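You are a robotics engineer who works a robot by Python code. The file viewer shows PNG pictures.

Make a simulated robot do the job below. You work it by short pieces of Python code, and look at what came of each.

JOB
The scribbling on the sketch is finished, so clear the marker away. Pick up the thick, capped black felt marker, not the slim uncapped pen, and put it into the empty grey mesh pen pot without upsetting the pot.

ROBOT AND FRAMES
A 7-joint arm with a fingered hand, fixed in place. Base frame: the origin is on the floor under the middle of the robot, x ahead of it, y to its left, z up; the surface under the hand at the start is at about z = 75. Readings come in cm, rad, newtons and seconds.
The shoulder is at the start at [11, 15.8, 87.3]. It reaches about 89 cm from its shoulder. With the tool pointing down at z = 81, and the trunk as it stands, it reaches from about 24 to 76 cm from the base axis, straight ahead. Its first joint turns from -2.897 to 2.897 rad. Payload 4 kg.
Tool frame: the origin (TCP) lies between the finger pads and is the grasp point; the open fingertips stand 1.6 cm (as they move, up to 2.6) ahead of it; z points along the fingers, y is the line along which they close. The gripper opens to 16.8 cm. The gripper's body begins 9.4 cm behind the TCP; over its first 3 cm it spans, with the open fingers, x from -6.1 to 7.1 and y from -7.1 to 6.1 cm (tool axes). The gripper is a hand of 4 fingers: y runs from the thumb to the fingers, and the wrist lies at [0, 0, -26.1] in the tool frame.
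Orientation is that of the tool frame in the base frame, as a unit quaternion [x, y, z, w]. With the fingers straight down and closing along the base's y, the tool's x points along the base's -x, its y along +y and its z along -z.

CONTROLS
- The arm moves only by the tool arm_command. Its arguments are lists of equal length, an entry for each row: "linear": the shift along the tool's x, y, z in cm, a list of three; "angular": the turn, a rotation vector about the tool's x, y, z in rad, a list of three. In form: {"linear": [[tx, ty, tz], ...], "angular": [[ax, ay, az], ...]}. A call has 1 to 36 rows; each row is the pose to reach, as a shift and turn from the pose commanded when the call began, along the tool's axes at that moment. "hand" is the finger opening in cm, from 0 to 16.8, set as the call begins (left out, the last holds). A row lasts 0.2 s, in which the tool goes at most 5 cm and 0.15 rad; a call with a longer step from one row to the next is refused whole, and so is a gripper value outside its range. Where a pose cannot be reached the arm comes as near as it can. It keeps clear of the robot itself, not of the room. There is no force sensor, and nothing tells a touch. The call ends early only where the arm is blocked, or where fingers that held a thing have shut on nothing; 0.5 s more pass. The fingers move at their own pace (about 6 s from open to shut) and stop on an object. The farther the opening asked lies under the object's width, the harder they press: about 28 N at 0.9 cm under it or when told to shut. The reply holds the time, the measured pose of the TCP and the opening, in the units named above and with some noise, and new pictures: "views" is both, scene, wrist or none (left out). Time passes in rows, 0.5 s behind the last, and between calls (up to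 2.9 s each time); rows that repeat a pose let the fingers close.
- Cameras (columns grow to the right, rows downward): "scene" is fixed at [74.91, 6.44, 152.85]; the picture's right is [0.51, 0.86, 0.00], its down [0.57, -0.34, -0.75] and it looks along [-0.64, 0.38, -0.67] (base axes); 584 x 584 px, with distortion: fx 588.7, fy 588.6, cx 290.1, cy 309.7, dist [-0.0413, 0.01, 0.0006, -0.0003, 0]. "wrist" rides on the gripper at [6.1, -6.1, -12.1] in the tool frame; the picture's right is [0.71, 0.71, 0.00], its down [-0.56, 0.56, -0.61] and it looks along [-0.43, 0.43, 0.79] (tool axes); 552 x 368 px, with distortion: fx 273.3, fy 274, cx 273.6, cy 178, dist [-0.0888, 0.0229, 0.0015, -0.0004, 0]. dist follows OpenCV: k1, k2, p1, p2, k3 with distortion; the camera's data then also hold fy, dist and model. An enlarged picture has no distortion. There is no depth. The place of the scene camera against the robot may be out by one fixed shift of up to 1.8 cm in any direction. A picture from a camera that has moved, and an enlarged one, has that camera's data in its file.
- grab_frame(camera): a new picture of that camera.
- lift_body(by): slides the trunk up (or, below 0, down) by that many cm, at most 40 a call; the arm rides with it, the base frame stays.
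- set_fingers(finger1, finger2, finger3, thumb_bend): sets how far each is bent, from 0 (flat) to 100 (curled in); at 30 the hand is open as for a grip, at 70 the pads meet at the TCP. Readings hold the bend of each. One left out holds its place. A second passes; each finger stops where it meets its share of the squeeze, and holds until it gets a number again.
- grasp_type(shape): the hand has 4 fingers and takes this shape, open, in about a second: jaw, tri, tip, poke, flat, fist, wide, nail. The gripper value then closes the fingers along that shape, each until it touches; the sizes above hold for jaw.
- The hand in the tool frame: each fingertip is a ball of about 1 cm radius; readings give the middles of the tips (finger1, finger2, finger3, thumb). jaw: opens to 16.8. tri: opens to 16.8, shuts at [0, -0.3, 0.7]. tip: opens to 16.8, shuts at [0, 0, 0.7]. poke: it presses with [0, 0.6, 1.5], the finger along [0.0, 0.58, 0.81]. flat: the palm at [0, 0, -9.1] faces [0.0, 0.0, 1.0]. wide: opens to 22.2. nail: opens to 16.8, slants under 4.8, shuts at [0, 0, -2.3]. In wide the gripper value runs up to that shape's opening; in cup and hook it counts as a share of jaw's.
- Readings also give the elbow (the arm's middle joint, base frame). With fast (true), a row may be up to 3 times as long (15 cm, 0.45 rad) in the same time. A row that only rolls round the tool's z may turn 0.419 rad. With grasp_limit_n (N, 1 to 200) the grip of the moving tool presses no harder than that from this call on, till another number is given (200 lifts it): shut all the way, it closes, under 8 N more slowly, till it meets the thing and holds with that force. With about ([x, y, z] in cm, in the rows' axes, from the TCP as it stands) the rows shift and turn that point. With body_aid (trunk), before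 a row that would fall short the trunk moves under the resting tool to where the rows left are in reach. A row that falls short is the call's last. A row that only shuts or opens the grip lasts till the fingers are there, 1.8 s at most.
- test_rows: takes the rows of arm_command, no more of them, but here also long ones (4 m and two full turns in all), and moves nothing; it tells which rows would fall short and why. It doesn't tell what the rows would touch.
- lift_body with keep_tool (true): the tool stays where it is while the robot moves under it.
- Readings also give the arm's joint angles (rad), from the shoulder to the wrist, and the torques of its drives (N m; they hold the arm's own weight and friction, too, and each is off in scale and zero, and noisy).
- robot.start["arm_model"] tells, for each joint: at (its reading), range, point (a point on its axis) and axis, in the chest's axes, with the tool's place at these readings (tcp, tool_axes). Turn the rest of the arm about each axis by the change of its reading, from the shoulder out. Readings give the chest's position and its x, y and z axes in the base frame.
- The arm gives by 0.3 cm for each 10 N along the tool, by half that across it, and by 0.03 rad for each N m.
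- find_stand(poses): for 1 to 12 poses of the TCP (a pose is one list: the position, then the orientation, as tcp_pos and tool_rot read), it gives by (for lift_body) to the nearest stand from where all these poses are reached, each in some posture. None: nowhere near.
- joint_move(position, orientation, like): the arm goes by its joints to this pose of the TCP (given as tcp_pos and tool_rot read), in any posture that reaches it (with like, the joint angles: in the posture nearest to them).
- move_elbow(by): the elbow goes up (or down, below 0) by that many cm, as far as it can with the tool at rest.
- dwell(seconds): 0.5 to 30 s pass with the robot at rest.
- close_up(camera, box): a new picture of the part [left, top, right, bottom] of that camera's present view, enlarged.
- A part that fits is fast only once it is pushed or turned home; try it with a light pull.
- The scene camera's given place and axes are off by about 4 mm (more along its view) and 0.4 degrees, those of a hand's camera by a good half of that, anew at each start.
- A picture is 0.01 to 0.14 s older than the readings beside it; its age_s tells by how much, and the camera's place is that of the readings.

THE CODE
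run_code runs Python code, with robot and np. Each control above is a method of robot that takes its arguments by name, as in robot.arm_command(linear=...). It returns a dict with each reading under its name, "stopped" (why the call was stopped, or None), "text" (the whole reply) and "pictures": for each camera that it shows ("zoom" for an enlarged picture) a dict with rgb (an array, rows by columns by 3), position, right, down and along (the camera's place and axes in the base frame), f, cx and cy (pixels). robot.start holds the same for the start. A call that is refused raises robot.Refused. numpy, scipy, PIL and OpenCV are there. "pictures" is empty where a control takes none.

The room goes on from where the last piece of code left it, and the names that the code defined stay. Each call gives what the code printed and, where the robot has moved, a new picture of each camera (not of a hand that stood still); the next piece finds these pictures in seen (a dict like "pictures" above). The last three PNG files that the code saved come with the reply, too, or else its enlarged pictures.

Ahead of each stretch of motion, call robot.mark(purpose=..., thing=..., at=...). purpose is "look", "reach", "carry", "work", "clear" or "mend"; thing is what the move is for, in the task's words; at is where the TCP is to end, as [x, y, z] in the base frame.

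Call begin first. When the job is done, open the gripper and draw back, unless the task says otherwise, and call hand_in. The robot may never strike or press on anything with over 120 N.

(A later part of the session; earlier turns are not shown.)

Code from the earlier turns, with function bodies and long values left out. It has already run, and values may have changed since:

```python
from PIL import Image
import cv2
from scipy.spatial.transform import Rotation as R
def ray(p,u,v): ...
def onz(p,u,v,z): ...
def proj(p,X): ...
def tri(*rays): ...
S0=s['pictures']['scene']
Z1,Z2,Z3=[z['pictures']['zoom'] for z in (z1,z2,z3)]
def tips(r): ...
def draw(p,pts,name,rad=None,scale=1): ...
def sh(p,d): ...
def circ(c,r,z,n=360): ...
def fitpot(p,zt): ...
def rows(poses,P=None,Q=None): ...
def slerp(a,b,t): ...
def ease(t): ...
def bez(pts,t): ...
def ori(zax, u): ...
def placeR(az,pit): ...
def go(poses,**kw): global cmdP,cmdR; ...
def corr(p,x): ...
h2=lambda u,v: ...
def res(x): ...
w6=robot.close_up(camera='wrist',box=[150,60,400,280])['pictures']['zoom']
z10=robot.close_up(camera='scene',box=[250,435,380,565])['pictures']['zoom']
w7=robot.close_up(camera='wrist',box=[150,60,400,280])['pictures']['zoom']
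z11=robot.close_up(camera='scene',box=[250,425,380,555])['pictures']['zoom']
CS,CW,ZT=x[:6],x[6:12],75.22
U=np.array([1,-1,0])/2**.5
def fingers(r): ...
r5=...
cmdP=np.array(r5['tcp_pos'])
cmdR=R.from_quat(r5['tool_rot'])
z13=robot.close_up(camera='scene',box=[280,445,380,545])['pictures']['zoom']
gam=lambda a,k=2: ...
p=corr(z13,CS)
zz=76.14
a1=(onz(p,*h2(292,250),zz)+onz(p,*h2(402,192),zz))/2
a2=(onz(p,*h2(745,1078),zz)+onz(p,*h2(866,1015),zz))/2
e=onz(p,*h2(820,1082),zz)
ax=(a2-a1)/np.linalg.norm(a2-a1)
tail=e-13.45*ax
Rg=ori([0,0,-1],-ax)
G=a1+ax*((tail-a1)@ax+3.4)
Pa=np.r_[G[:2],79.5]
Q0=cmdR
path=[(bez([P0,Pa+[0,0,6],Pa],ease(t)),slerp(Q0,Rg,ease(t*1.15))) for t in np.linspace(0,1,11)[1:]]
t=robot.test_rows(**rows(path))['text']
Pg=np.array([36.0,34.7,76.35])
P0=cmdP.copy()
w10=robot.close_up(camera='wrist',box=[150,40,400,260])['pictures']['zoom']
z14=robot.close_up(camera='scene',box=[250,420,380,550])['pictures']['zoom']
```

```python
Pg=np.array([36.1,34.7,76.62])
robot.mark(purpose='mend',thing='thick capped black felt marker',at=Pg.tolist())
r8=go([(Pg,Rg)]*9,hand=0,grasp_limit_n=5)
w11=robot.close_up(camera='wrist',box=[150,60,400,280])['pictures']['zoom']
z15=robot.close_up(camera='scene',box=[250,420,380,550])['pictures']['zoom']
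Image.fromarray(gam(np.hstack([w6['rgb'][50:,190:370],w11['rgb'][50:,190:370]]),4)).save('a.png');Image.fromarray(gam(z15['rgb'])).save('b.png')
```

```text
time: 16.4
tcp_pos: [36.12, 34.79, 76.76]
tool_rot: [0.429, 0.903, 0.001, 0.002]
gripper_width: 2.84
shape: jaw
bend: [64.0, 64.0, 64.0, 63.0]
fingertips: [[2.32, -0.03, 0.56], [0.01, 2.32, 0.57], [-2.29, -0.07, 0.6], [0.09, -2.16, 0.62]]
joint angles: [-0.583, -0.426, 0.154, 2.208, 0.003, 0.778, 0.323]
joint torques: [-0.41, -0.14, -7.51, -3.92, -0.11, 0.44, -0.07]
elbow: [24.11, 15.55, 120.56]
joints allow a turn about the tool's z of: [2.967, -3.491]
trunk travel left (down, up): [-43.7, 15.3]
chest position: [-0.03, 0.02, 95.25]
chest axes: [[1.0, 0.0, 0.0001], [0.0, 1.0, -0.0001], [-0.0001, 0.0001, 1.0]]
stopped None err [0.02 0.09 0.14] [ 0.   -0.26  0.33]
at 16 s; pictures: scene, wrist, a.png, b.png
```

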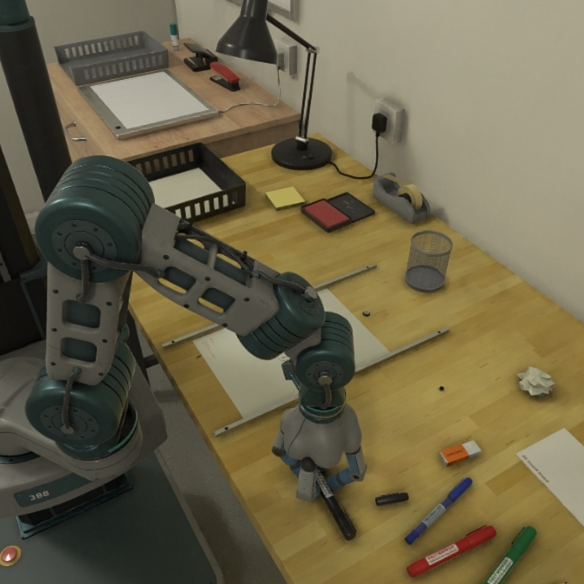

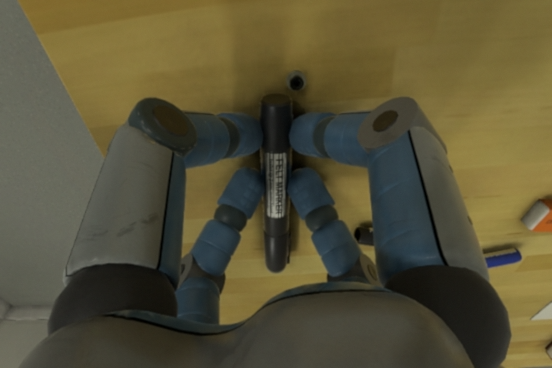

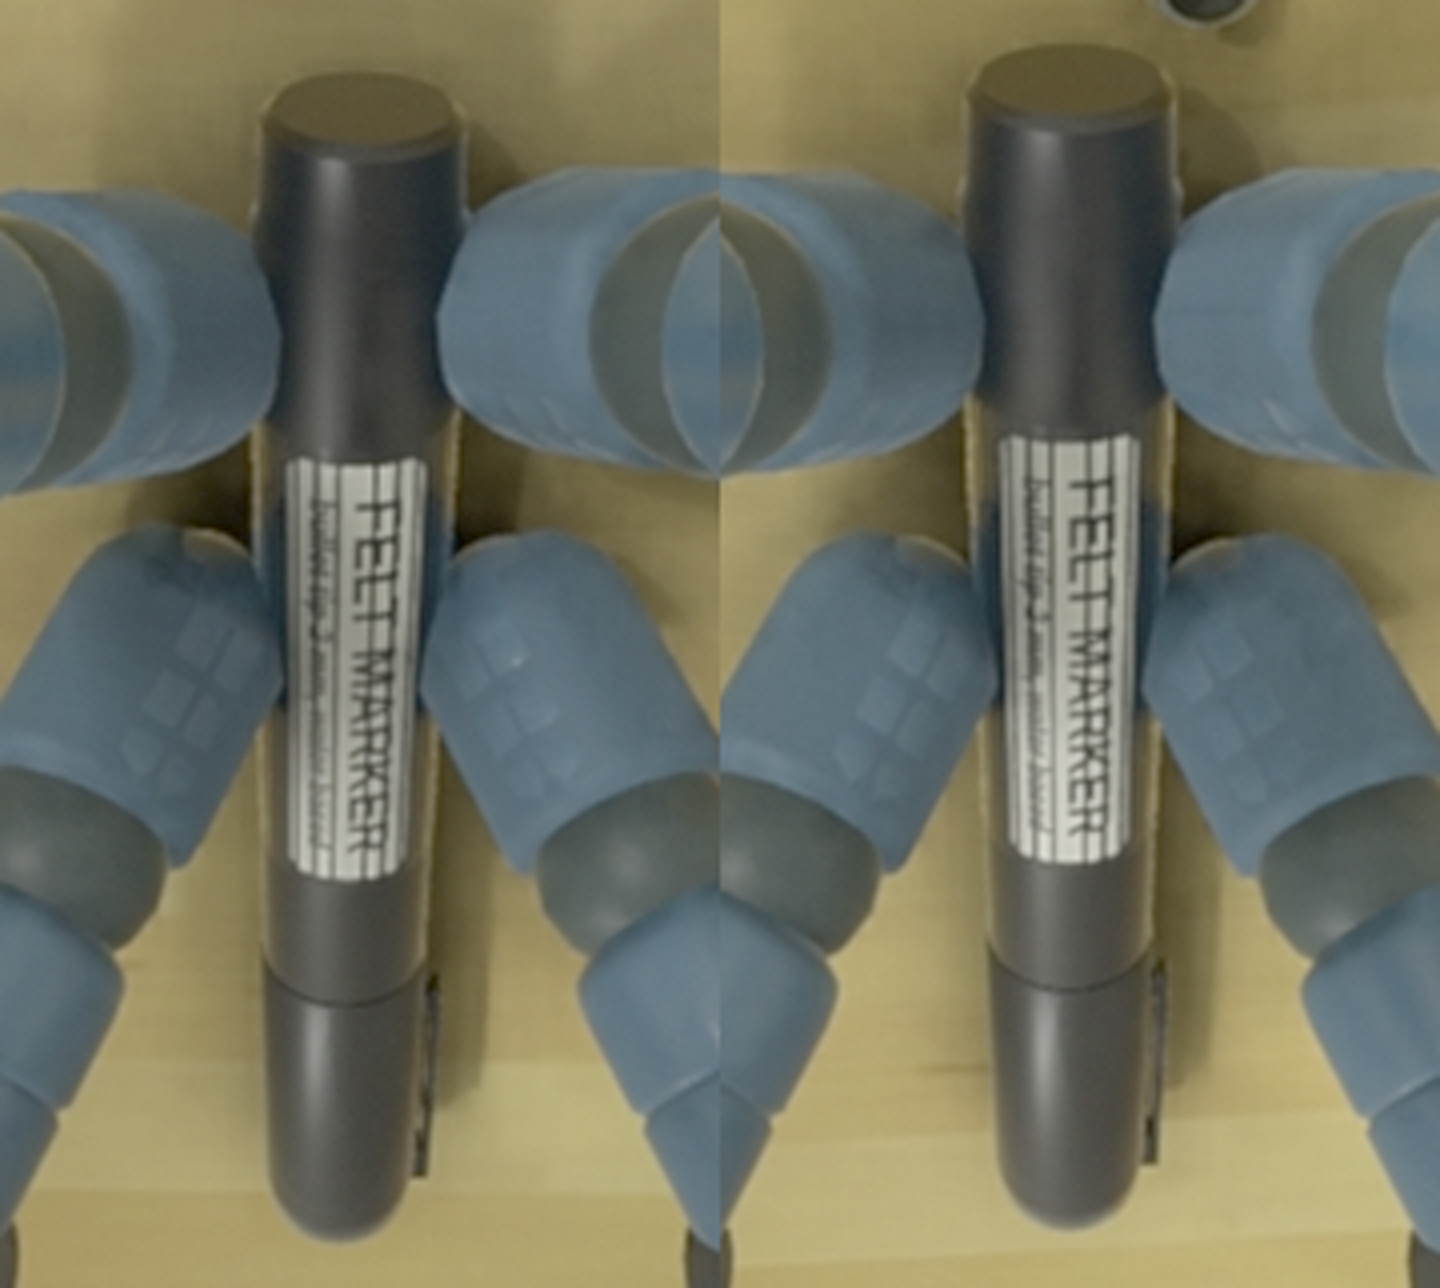

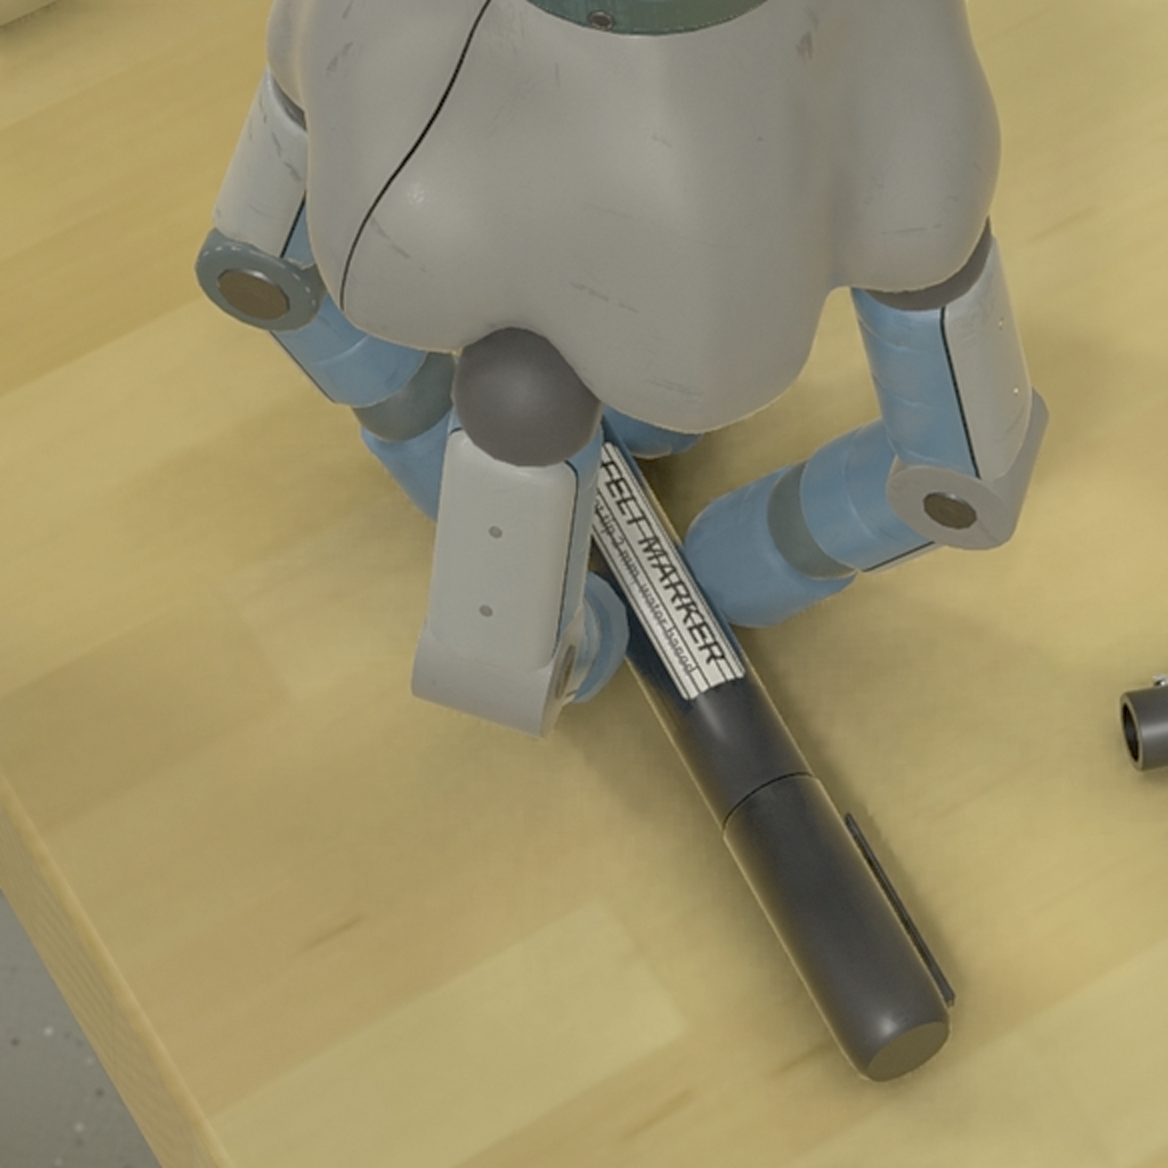

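```python
Pl=Pg+[0,0,4]
robot.mark(purpose='carry',thing='thick capped black felt marker',at=Pl.tolist())
r9=go([(Pg+[0,0,d],Rg) for d in (0.4,1.1,1.9,2.7,3.5,4.0)])
w12=robot.close_up(camera='wrist',box=[150,60,400,280])['pictures']['zoom']
z16=robot.close_up(camera='scene',box=[250,420,380,550])['pictures']['zoom']
Image.fromarray(gam(np.hstack([w11['rgb'][50:,190:370],w12['rgb'][50:,190:370]]),4)).save('a.png');Image.fromarray(gam(z16['rgb'],1)).save('b.png')
def shift(a,b,box=(263,158,297,275)):
    A,B=[cv2.cvtColor(np.ascontiguousarray(i['rgb']),cv2.COLOR_RGB2GRAY).astype(np.float32) for i in(a,b)]
    l,t,r,bt=box;W=np.array([[1,0,l],[0,1,t]],np.float32)
    c,W=cv2.findTransformECC(A[t:bt,l:r],B,W,cv2.MOTION_TRANSLATION,(3,100,1e-6),None,1);return c,W[:,2]-[l,t]
print(shift(w6,w7),shift(w11,w12,(261,152,296,271)))
```

```text
time: 18.0
tcp_pos: [36.02, 34.64, 80.81]
tool_rot: [0.429, 0.903, -0.001, 0.0]
gripper_width: 2.85
shape: jaw
bend: [64.0, 64.0, 64.0, 63.0]
fingertips: [[2.32, -0.03, 0.56], [0.01, 2.32, 0.57], [-2.29, -0.07, 0.6], [0.09, -2.16, 0.62]]
joint angles: [-0.585, -0.424, 0.063, 2.154, 0.003, 0.929, 0.323]
joint torques: [-1.01, 0.02, -7.99, -5.55, 0.08, 0.12, -0.04]
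elbow: [22.54, 13.58, 121.49]
joints allow a turn about the tool's z of: [2.967, -3.491]
trunk travel left (down, up): [-43.7, 15.3]
chest position: [-0.02, 0.02, 95.25]
chest axes: [[1.0, 0.0, 0.0], [0.0, 1.0, -0.0001], [0.0, 0.0001, 1.0]]
stopped None err [-0.08 -0.06  0.19] [-0.1   0.05  0.33]
(0.9974229742059663, array([-0.03,  0.01])) (0.9965280594004945, array([-0.07,  0.07]))
at 18 s; pictures: scene, wrist, a.png, b.png
```

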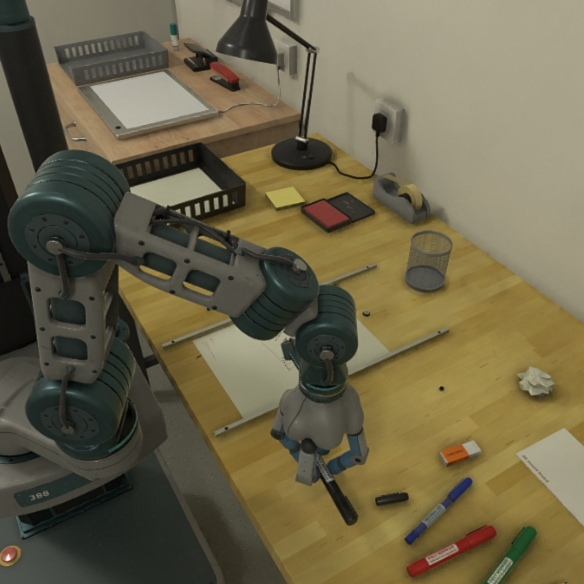

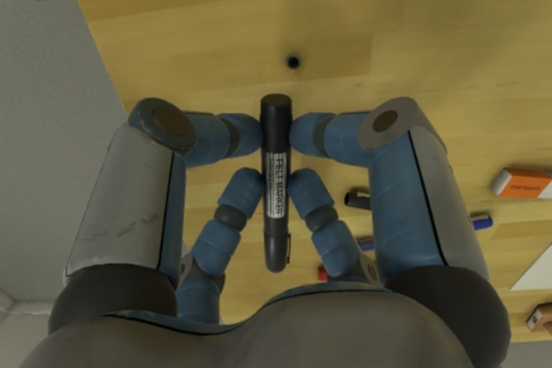

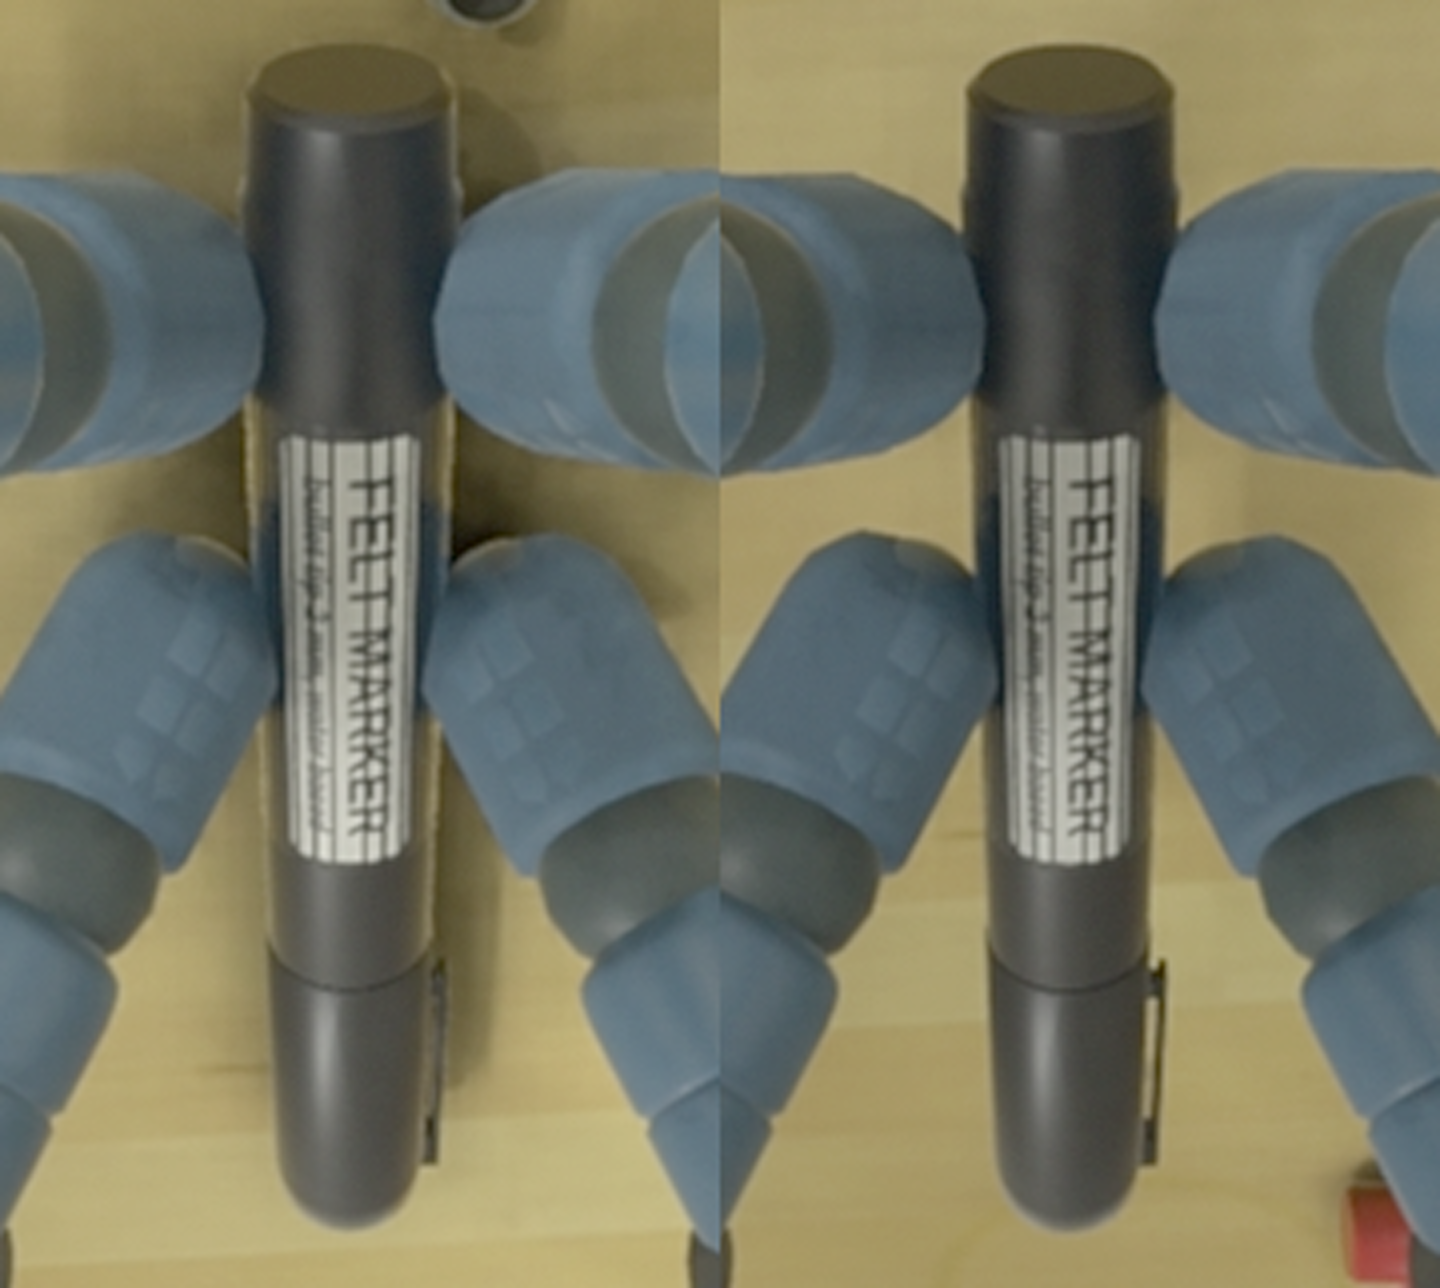

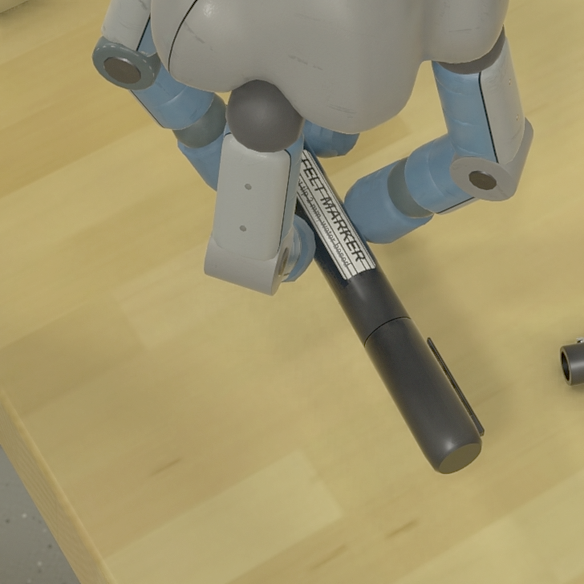

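```python
ZT=75.12;pf=fitpot(corr(Z2,CS),75.2)[0];pot=pf[:2];ZR=75.2+pf[3];rim=circ(pot,3.95,ZR-0.1,120)
mk=np.array([U*t+[0.03,0.03,0.78] for t in np.linspace(3.45,-10.0,28)])
Rp,h=placeR(97,18)
Pin=np.r_[pot,79.1]-1.7*h-Rp.apply(mk[-1]);Pup=Pin+[0,0,8.2]+0.9*h
roll0=(placeR(58,90)[0].inv()*Rg).as_rotvec()[2];print(pot,ZR,Pin,Pup,roll0)
def prof(t,a=0.3):
    tt=np.linspace(0,1,1001);v=np.minimum(1,np.minimum(tt,1-tt)/a);c=np.cumsum(v);return np.interp(t,tt,c/c[-1])
N=32;P0=cmdP.copy();path=[]
for t in np.linspace(0,1,N+1)[1:]:
    u=prof(t)
    path.append((bez([P0,P0+[-2,14,4],Pup+[10,-12,4],Pup],u),placeR(58+39*u,90-72*u)[0]*R.from_rotvec([0,0,roll0*(1-u)])))
prev=(P0,Rg);ok=True
for p,q in path:
    m=p+q.apply(mk);c=np.linalg.norm(m[:,None]-rim[None],axis=2).min()
    st,an=np.linalg.norm(p-prev[0]),(prev[1].inv()*q).magnitude();prev=(p,q)
    print(p,'end',m[-1],'wrist',p+q.apply([0,0,-26.1]),round(c,1),round(st,1),round(an,3));ok&=c>2.4 and st<5 and an<.15 and m[:,2].min()>79.5
t=robot.test_rows(**rows(path+[(Pin,Rp)]))['text'];print(t,ok)
if ok and t.startswith('every'):
    robot.mark(purpose='carry',thing='thick capped black felt marker',at=Pup.tolist())
    r10=go(path)
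    w13=robot.close_up(camera='wrist',box=[150,60,400,280])['pictures']['zoom']
    w14=robot.close_up(camera='wrist',box=[150,170,400,340])['pictures']['zoom']
    z17=robot.close_up(camera='scene',box=[340,135,505,300])['pictures']['zoom']
```

```text
[ 7.58 79.08] 84.81729780873036 [ 7.46 79.72 88.85] [ 7.35 80.61 97.05] -2.0219803194798818
[36.09 34.8  80.65] end [46.03 33.74 79.88] wrist [ 36.04  34.73 106.75] 46.8 0.1 0.004
[36.04 35.1  80.74] end [45.98 33.95 80.01] wrist [ 35.88  34.83 106.83] 46.5 0.3 0.013
[35.95 35.6  80.89] end [45.88 34.3  80.22] wrist [ 35.59  35.   106.98] 46.0 0.5 0.022
[35.81 36.3  81.12] end [45.71 34.8  80.52] wrist [ 35.19  35.24 107.19] 45.2 0.8 0.03
[35.6  37.21 81.44] end [45.46 35.45 80.91] wrist [ 34.65  35.55 107.47] 44.2 1.0 0.039
[35.29 38.35 81.87] end [45.09 36.27 81.4 ] wrist [ 33.97  35.94 107.83] 42.9 1.3 0.047
[34.87 39.72 82.43] end [44.58 37.26 81.98] wrist [ 33.14  36.4  108.26] 41.4 1.5 0.056
[34.29 41.32 83.14] end [43.88 38.44 82.65] wrist [ 32.14  36.95 108.78] 39.6 1.8 0.065
[33.53 43.18 84.  ] end [42.97 39.84 83.41] wrist [ 30.97  37.6  109.37] 37.4 2.2 0.073
[32.57 45.27 85.02] end [41.81 41.44 84.23] wrist [ 29.64  38.33 110.01] 35.0 2.5 0.082
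[31.49 47.42 86.12] end [40.5  43.16 85.03] wrist [ 28.27  39.11 110.65] 32.5 2.7 0.084
[30.29 49.61 87.26] end [39.05 44.95 85.77] wrist [ 26.87  39.91 111.25] 30.0 2.7 0.084
[29.01 51.81 88.42] end [37.48 46.81 86.46] wrist [ 25.48  40.75 111.79] 27.5 2.8 0.085
[27.64 54.02 89.58] end [35.81 48.76 87.09] wrist [ 24.09  41.61 112.27] 25.1 2.8 0.086
[26.2  56.23 90.73] end [34.03 50.78 87.64] wrist [ 22.72  42.51 112.66] 22.9 2.9 0.087
[24.7  58.44 91.85] end [32.16 52.88 88.11] wrist [ 21.38  43.44 112.95] 20.8 2.9 0.088
[23.15 60.64 92.93] end [30.21 55.05 88.51] wrist [ 20.08  44.41 113.13] 19.0 2.9 0.089
[21.57 62.81 93.93] end [28.19 57.28 88.82] wrist [ 18.82  45.4  113.18] 17.4 2.9 0.09
[19.96 64.96 94.86] end [26.1  59.56 89.04] wrist [ 17.61  46.43 113.09] 16.3 2.8 0.091
[18.34 67.08 95.68] end [23.95 61.88 89.18] wrist [ 16.46  47.5  112.83] 15.5 2.8 0.092
[16.72 69.15 96.38] end [21.74 64.23 89.23] wrist [ 15.37  48.6  112.41] 14.4 2.7 0.093
[15.11 71.18 96.95] end [19.5  66.6  89.18] wrist [ 14.35  49.72 111.8 ] 12.8 2.7 0.095
[13.55 73.11 97.36] end [17.27 68.91 89.05] wrist [ 13.43  50.86 111.  ] 10.7 2.5 0.094
[12.17 74.8  97.59] end [15.25 70.97 88.84] wrist [ 12.66  51.9  110.11] 8.3 2.2 0.086
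[10.98 76.24 97.67] end [13.45 72.76 88.6 ] wrist [ 12.03  52.84 109.18] 6.1 1.9 0.077
[ 9.98 77.46 97.64] end [11.9  74.28 88.33] wrist [ 11.54  53.66 108.26] 4.4 1.6 0.067
[ 9.15 78.45 97.55] end [10.6  75.54 88.06] wrist [ 11.15  54.36 107.39] 3.4 1.3 0.057
[ 8.48 79.25 97.41] end [ 9.54 76.55 87.81] wrist [ 10.85  54.94 106.62] 3.2 1.0 0.047
[ 7.98 79.85 97.27] end [ 8.72 77.32 87.6 ] wrist [ 10.63  55.39 105.98] 3.4 0.8 0.037
[ 7.63 80.28 97.16] end [ 8.14 77.86 87.43] wrist [ 10.49  55.72 105.51] 3.8 0.6 0.026
[ 7.42 80.53 97.08] end [ 7.79 78.18 87.33] wrist [ 10.4   55.91 105.21] 4.0 0.3 0.016
[ 7.35 80.61 97.05] end [ 7.68 78.28 87.3 ] wrist [ 10.37  55.97 105.12] 4.1 0.1 0.005
every row is in reach
fingertips at the last pose, as now bent (base frame): [[8.9, 80.9, 90.2], [9.0, 79.9, 87.1], [5.8, 79.5, 87.2], [5.7, 80.5, 90.2]] True
time: 24.9
tcp_pos: [7.3, 80.47, 97.04]
tool_rot: [0.727, 0.356, 0.191, -0.556]
gripper_width: 2.82
shape: jaw
bend: [64.0, 64.0, 64.0, 63.0]
fingertips: [[2.32, -0.03, 0.56], [-0.12, 2.29, 0.72], [-2.29, -0.07, 0.6], [0.09, -2.16, 0.62]]
joint angles: [-1.22, -0.365, 0.436, 1.705, -0.108, -0.253, 2.295]
joint torques: [-1.01, -0.36, -14.75, -6.93, -0.05, -1.39, 0.05]
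elbow: [11.78, 29.99, 117.34]
joints allow a turn about the tool's z of: [0.698, -5.236]
trunk travel left (down, up): [-43.7, 15.3]
chest position: [-0.02, 0.04, 95.25]
chest axes: [[1.0, 0.0, 0.0], [0.0, 1.0, -0.0003], [0.0, 0.0003, 1.0]]
stopped None err [-0.05 -0.14 -0.01] [-0.02 -0.05  0.15]
at 25 s; pictures: scene, wrist, 057_zoom.png, 058_zoom.png, 059_zoom.png
```

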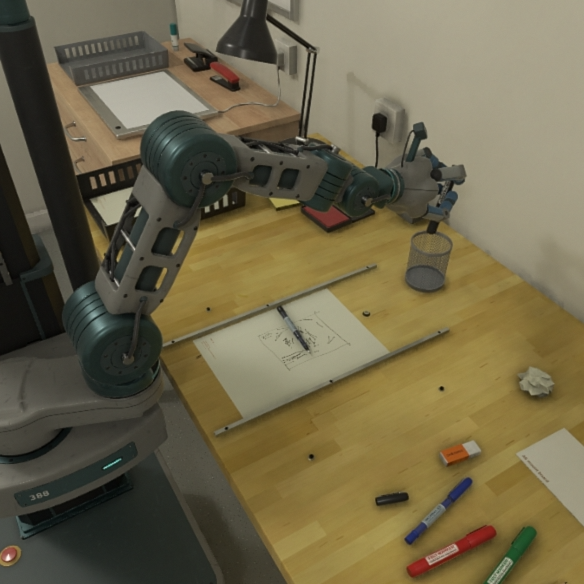

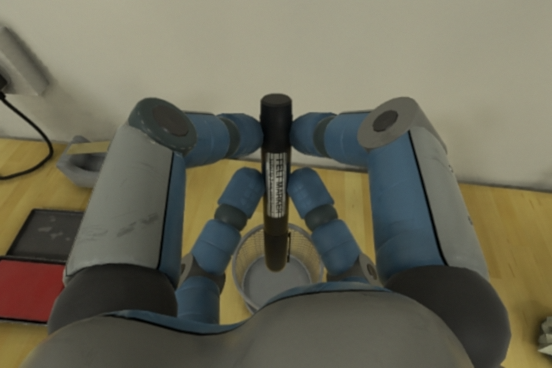

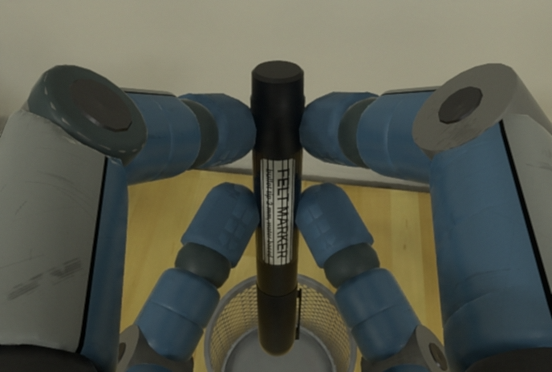

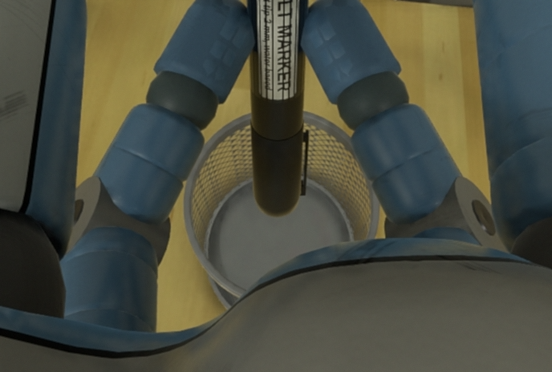

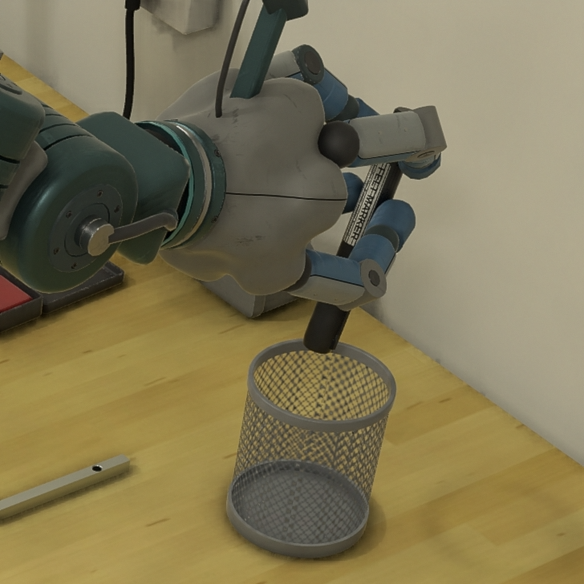

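```python
Q=R.from_quat(r10['tool_rot']);P=np.array(r10['tcp_pos'])
F,rad=fingers(2.27)
pts=np.r_[circ(pot,4.08,ZR,60),circ(pot,3.8,ZT+.3,60),P+Q.apply(mk),P+Q.apply(F)]
CW2=CW.copy();CW2[0]=0
draw(corr(w14,CW2),pts,'a.png',None,2);draw(corr(z17,CS),pts,'b.png',None,2)
print(shift(w12,w13,(261,152,296,271)))
```

```text
(0.844020772643081, array([ 0.4 , -0.68]))
at 25 s; pictures: a.png, b.png
```

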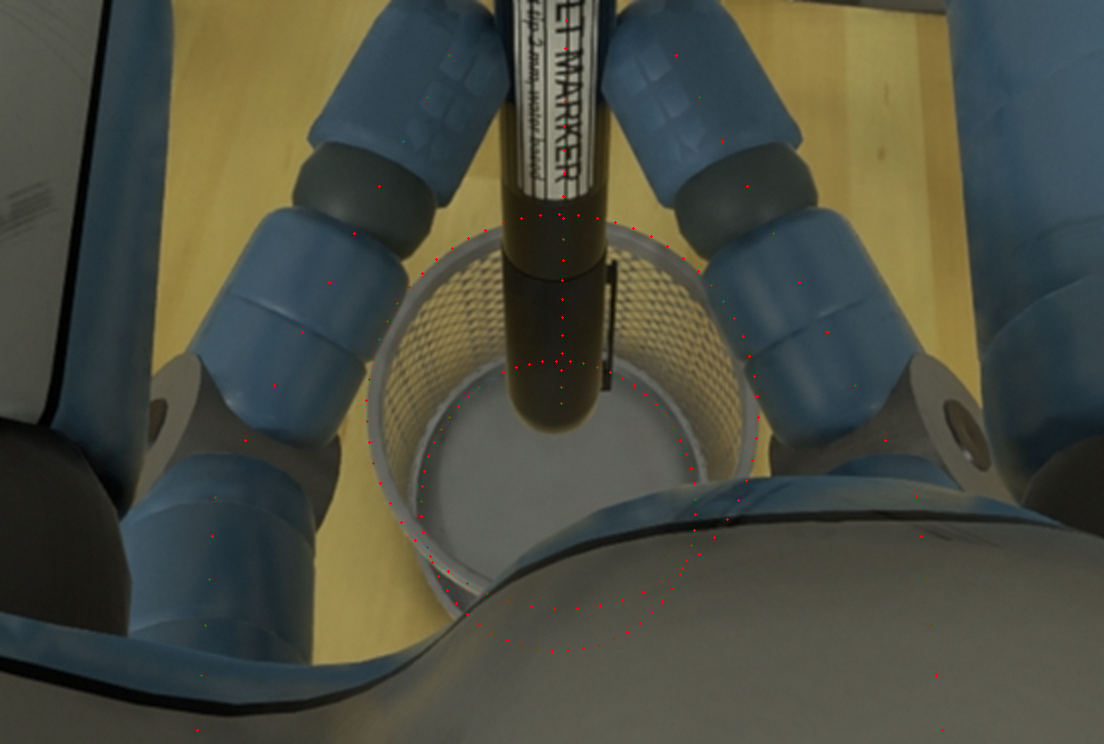

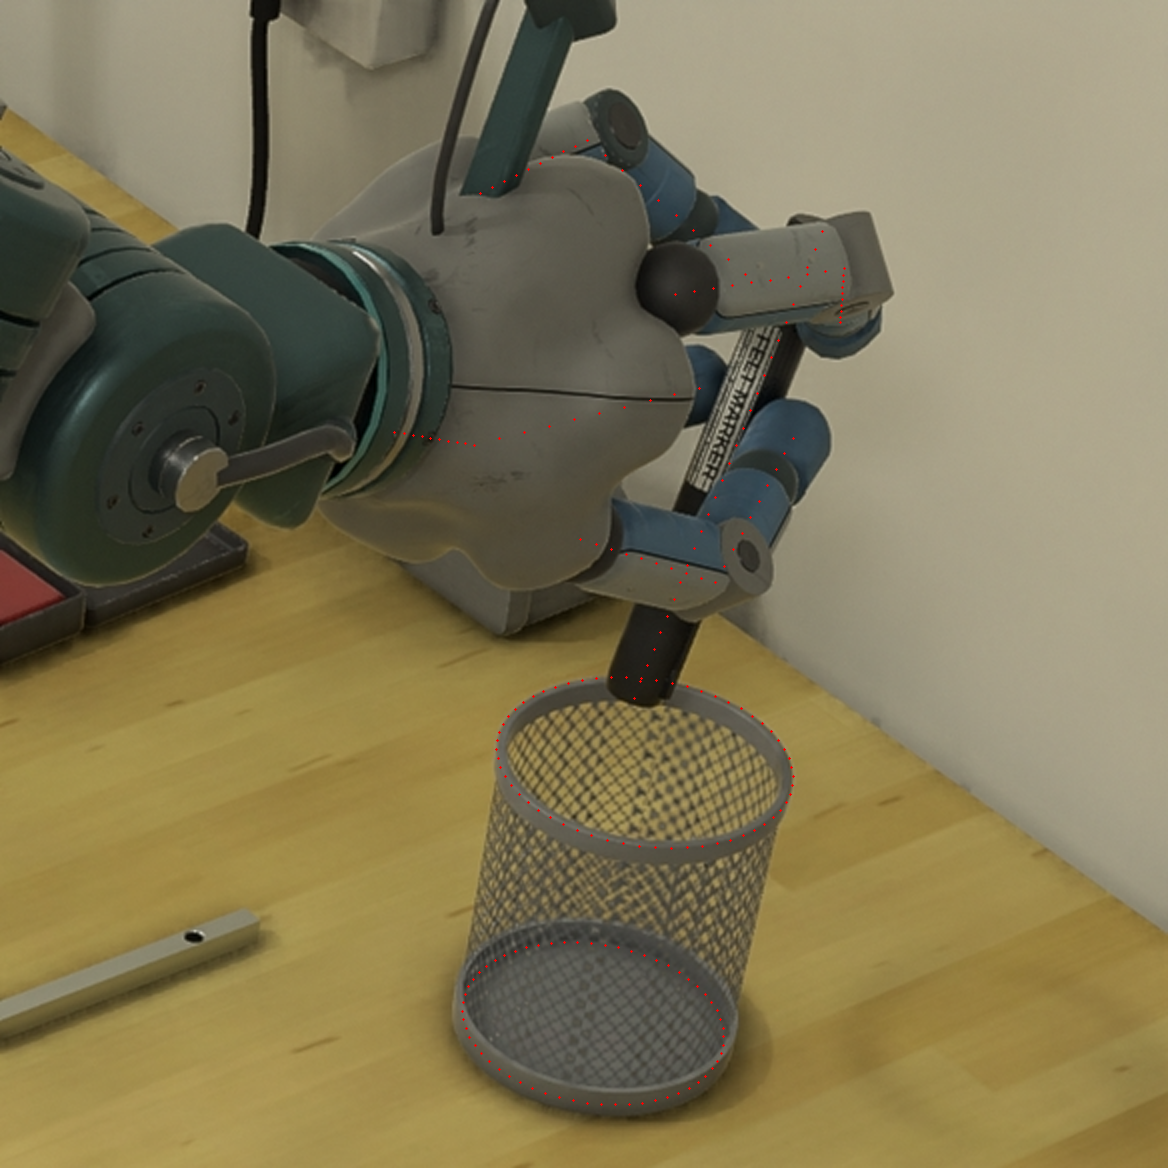

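```python
def clear(P,Q,r):
    F,rad=fingers(r);F=P+Q.apply(F);return (np.linalg.norm(F[:,None]-rim[None],axis=2).min(1)-rad-0.13).min()
Pin=np.array([7.5,79.6,89.05])
print(clear(Pin,Rp,2.27),clear(Pin,Rp,3.0),Pin+Rp.apply(mk[-1]))
P0=cmdP.copy()
path=[(bez([P0,P0+[0,0,-4]-0.9*h,Pin],prof(t,0.4)),Rp) for t in np.linspace(0,1,11)[1:]]
robot.mark(purpose='carry',thing='thick capped black felt marker',at=Pin.tolist())
r11=go(path)
w15=robot.close_up(camera='wrist',box=[130,80,420,320])['pictures']['zoom']
z18=robot.close_up(camera='scene',box=[365,170,495,300])['pictures']['zoom']
```

```text
0.7788605297448058 0.46085157847741176 [ 7.83 77.27 79.3 ]
time: 27.4
tcp_pos: [7.44, 79.68, 89.01]
tool_rot: [0.727, 0.356, 0.191, -0.555]
gripper_width: 2.87
shape: jaw
bend: [64.0, 64.0, 64.0, 63.0]
fingertips: [[2.32, -0.03, 0.56], [0.05, 2.25, 0.69], [-2.29, -0.07, 0.6], [0.09, -2.16, 0.62]]
joint angles: [-1.201, -0.386, 0.572, 1.81, -0.117, -0.492, 2.265]
joint torques: [-0.44, -0.2, -15.36, -6.42, -0.2, -1.34, -0.01]
elbow: [11.61, 32.69, 115.33]
joints allow a turn about the tool's z of: [0.873, -5.411]
trunk travel left (down, up): [-43.7, 15.3]
chest position: [-0.02, 0.03, 95.25]
chest axes: [[1.0, 0.0, 0.0], [0.0, 1.0, -0.0003], [0.0, 0.0003, 1.0]]
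stopped None err [-0.06  0.08 -0.04] [-0.1  -0.09  0.12]
at 27 s; pictures: scene, wrist, 062_zoom.png, 063_zoom.png
```

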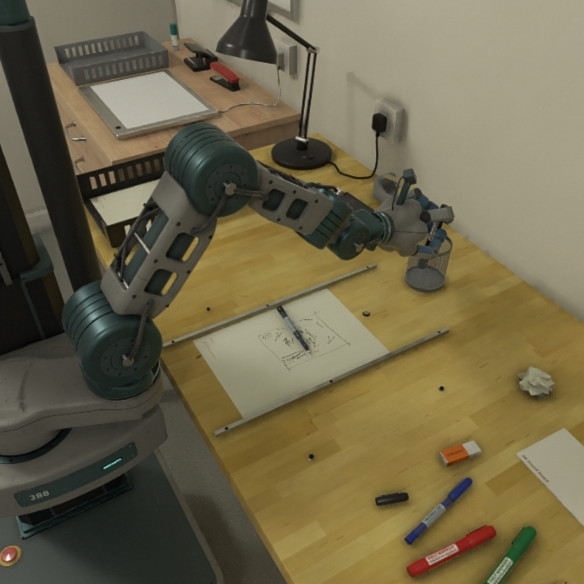

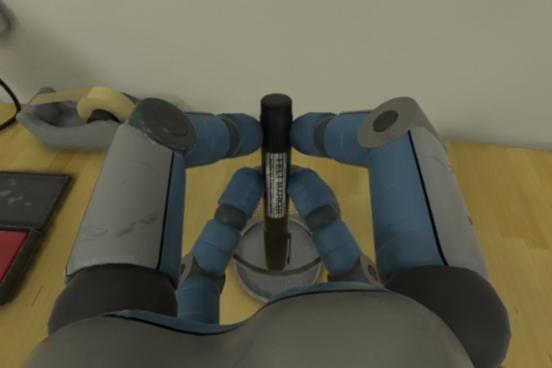

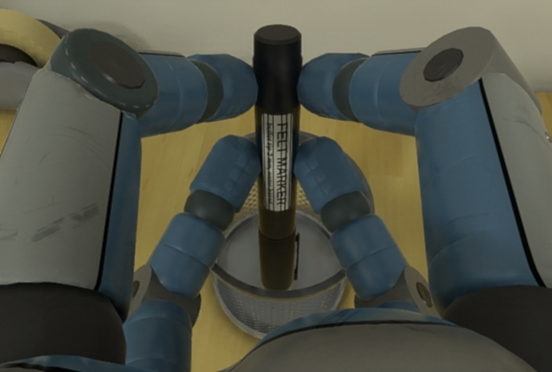

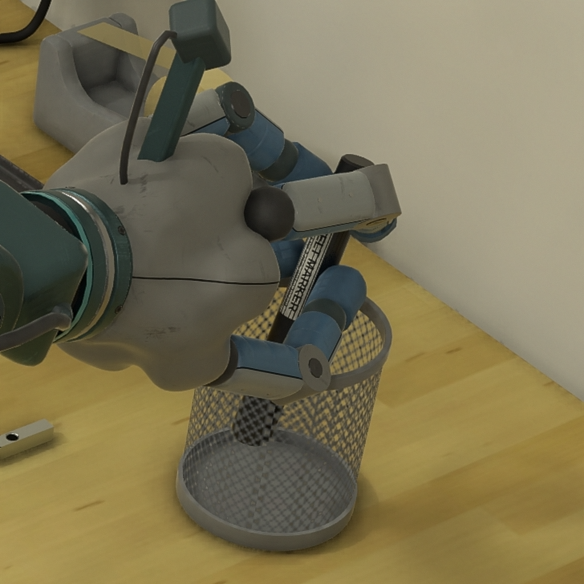

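```python
robot.mark(purpose='clear',thing='thick capped black felt marker',at=Pin.tolist())
r12=go([(Pin,Rp)]*3,hand=3.9)
w16=robot.close_up(camera='wrist',box=[130,80,420,320])['pictures']['zoom']
z19=robot.close_up(camera='scene',box=[365,170,495,300])['pictures']['zoom']
```

```text
time: 28.7
tcp_pos: [7.44, 79.68, 89.02]
tool_rot: [0.727, 0.356, 0.191, -0.555]
gripper_width: 4.0
shape: jaw
bend: [61.0, 61.0, 61.0, 60.0]
fingertips: [[2.85, -0.02, 0.61], [-0.07, 2.94, 0.58], [-2.93, -0.02, 0.71], [-0.06, -2.87, 0.61]]
joint angles: [-1.201, -0.386, 0.572, 1.81, -0.117, -0.49, 2.265]
joint torques: [-0.56, -0.18, -15.0, -6.24, -0.16, -1.39, 0.0]
elbow: [11.61, 32.69, 115.33]
joints allow a turn about the tool's z of: [0.873, -5.411]
trunk travel left (down, up): [-43.7, 15.3]
chest position: [-0.02, 0.04, 95.25]
chest axes: [[1.0, 0.0, 0.0], [0.0, 1.0, -0.0003], [0.0, 0.0003, 1.0]]
stopped None err [-0.06  0.08 -0.03] [-0.1  -0.09  0.12]
at 29 s; pictures: scene, wrist, 066_zoom.png, 067_zoom.png
```

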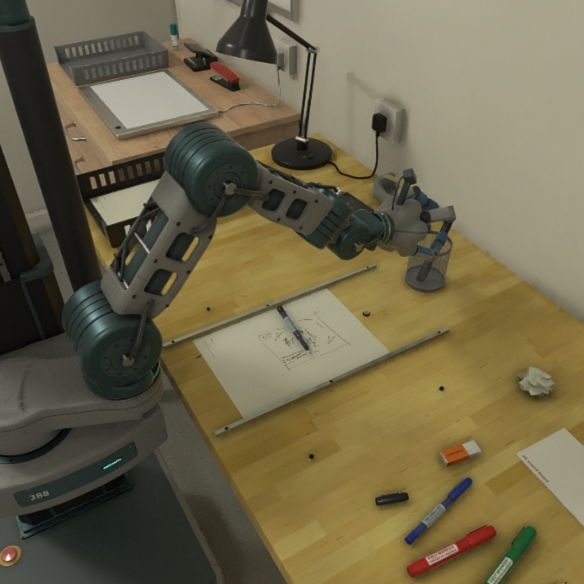

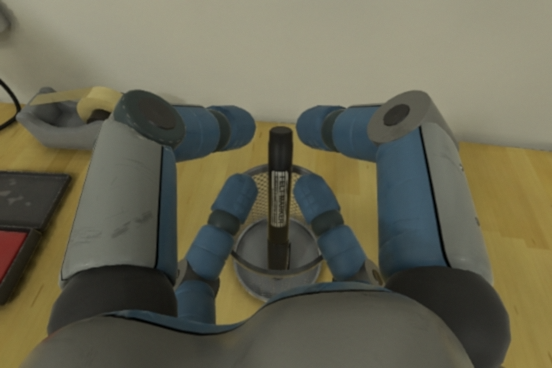

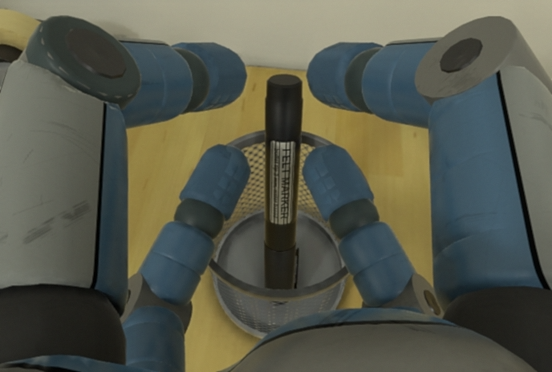

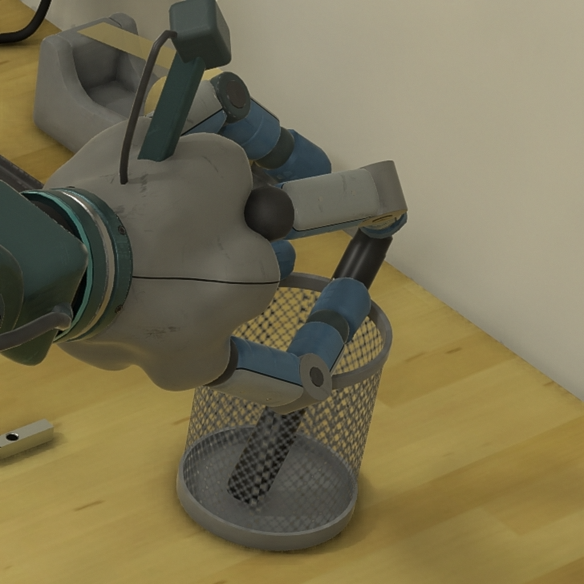

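```python
P0=cmdP.copy();Pe=P0+[0,0,13]-12*h
path=[(bez([P0,P0+[0,0,7]-3.5*h,Pe],t),Rp) for t in (0.06,0.15,0.27,0.41,0.55,0.69,0.81,0.91,0.97,1.0)]
t=robot.test_rows(**rows(path))['text'];print(t,[round(clear(p,q,2.9+0.28*(i+2)),2) for i,(p,q) in enumerate(path)])
if t.startswith('every'):
    robot.mark(purpose='clear',thing='thick capped black felt marker',at=Pe.tolist())
    r13=go(path,hand=9.5)
    e1=robot.close_up(camera='scene',box=[375,210,475,310])['pictures']['zoom']
    e2=robot.grab_frame(camera='scene')['pictures']['scene']
    Image.fromarray(np.hstack([Z2['rgb'],e1['rgb']])).save('a.png');Image.fromarray(np.hstack([S0['rgb'],e2['rgb']])).save('b.png')
```

```text
every row is in reach
fingertips at the last pose, as now bent (base frame): [[10.7, 69.1, 103.8], [10.9, 67.8, 100.0], [6.9, 67.4, 99.9], [6.8, 68.6, 103.8]] [np.float64(1.11), np.float64(2.24), np.float64(3.76), np.float64(5.56), np.float64(7.54), np.float64(9.64), np.float64(11.54), np.float64(13.21), np.float64(14.21), np.float64(14.69)]
time: 31.1
tcp_pos: [8.94, 67.58, 101.99]
tool_rot: [0.727, 0.356, 0.191, -0.555]
gripper_width: 9.44
shape: jaw
bend: [48.0, 48.0, 48.0, 47.0]
fingertips: [[5.77, -0.05, 0.63], [0.01, 5.63, 0.62], [-5.7, -0.01, 0.74], [-0.01, -5.7, 0.63]]
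joint angles: [-1.117, -0.473, -0.073, 2.183, -0.103, -0.222, 2.3]
joint torques: [-0.51, -0.46, -8.32, -7.22, -0.16, -1.3, 0.01]
elbow: [13.23, 16.65, 121.5]
joints allow a turn about the tool's z of: [0.698, -5.411]
trunk travel left (down, up): [-43.7, 15.3]
chest position: [-0.02, 0.02, 95.25]
chest axes: [[1.0, 0.0, 0.0], [0.0, 1.0, -0.0001], [0.0, 0.0001, 1.0]]
stopped None err [-0.02 -0.11 -0.06] [-0.1  -0.09  0.12]
at 31 s; pictures: scene, wrist, a.png, b.png
```

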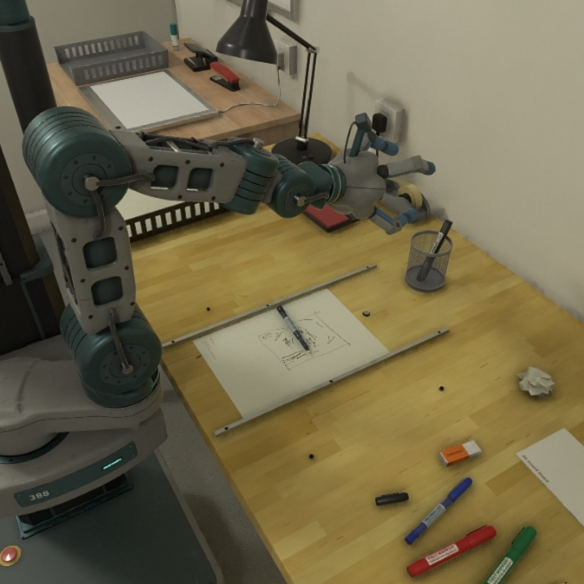

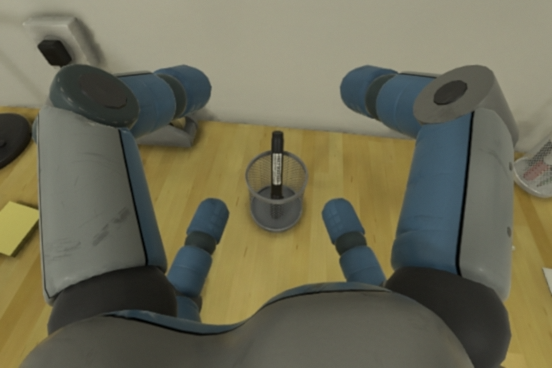

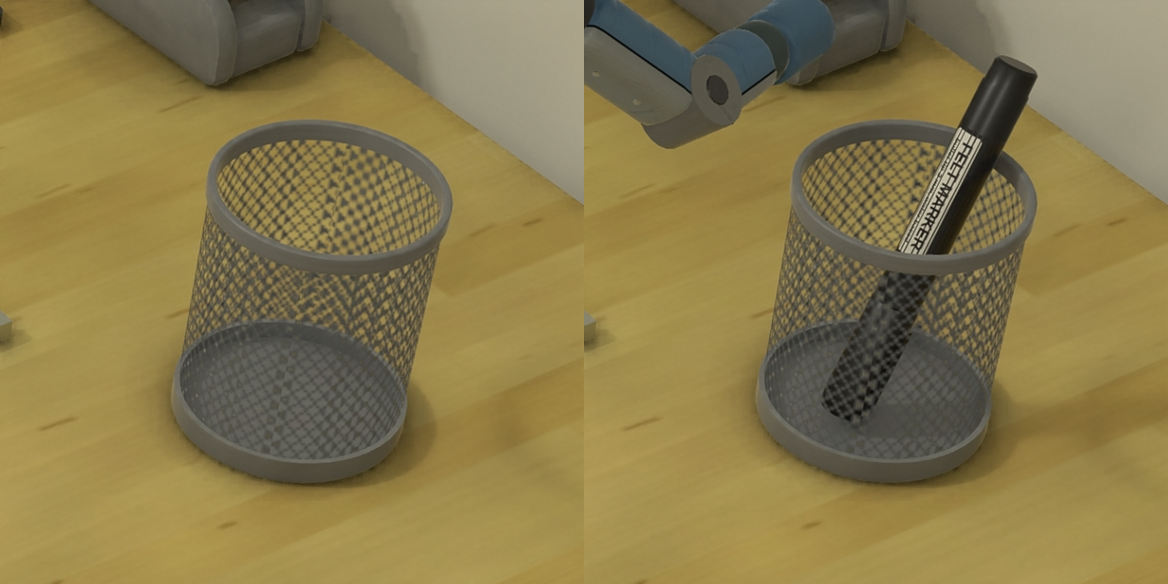

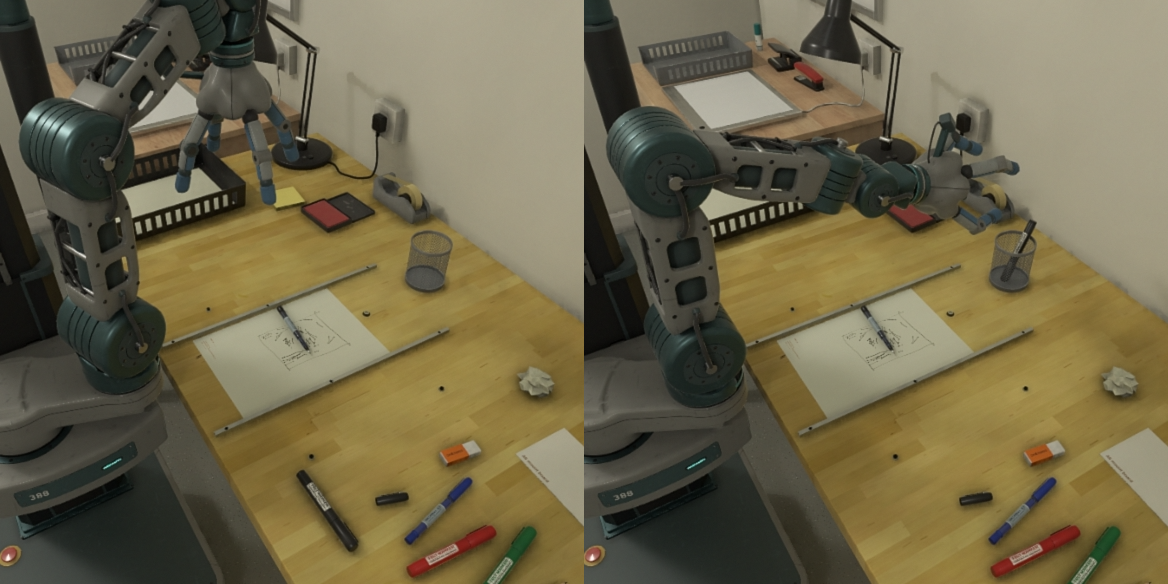

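Request:
hand_in()

```text
Handed in.
```

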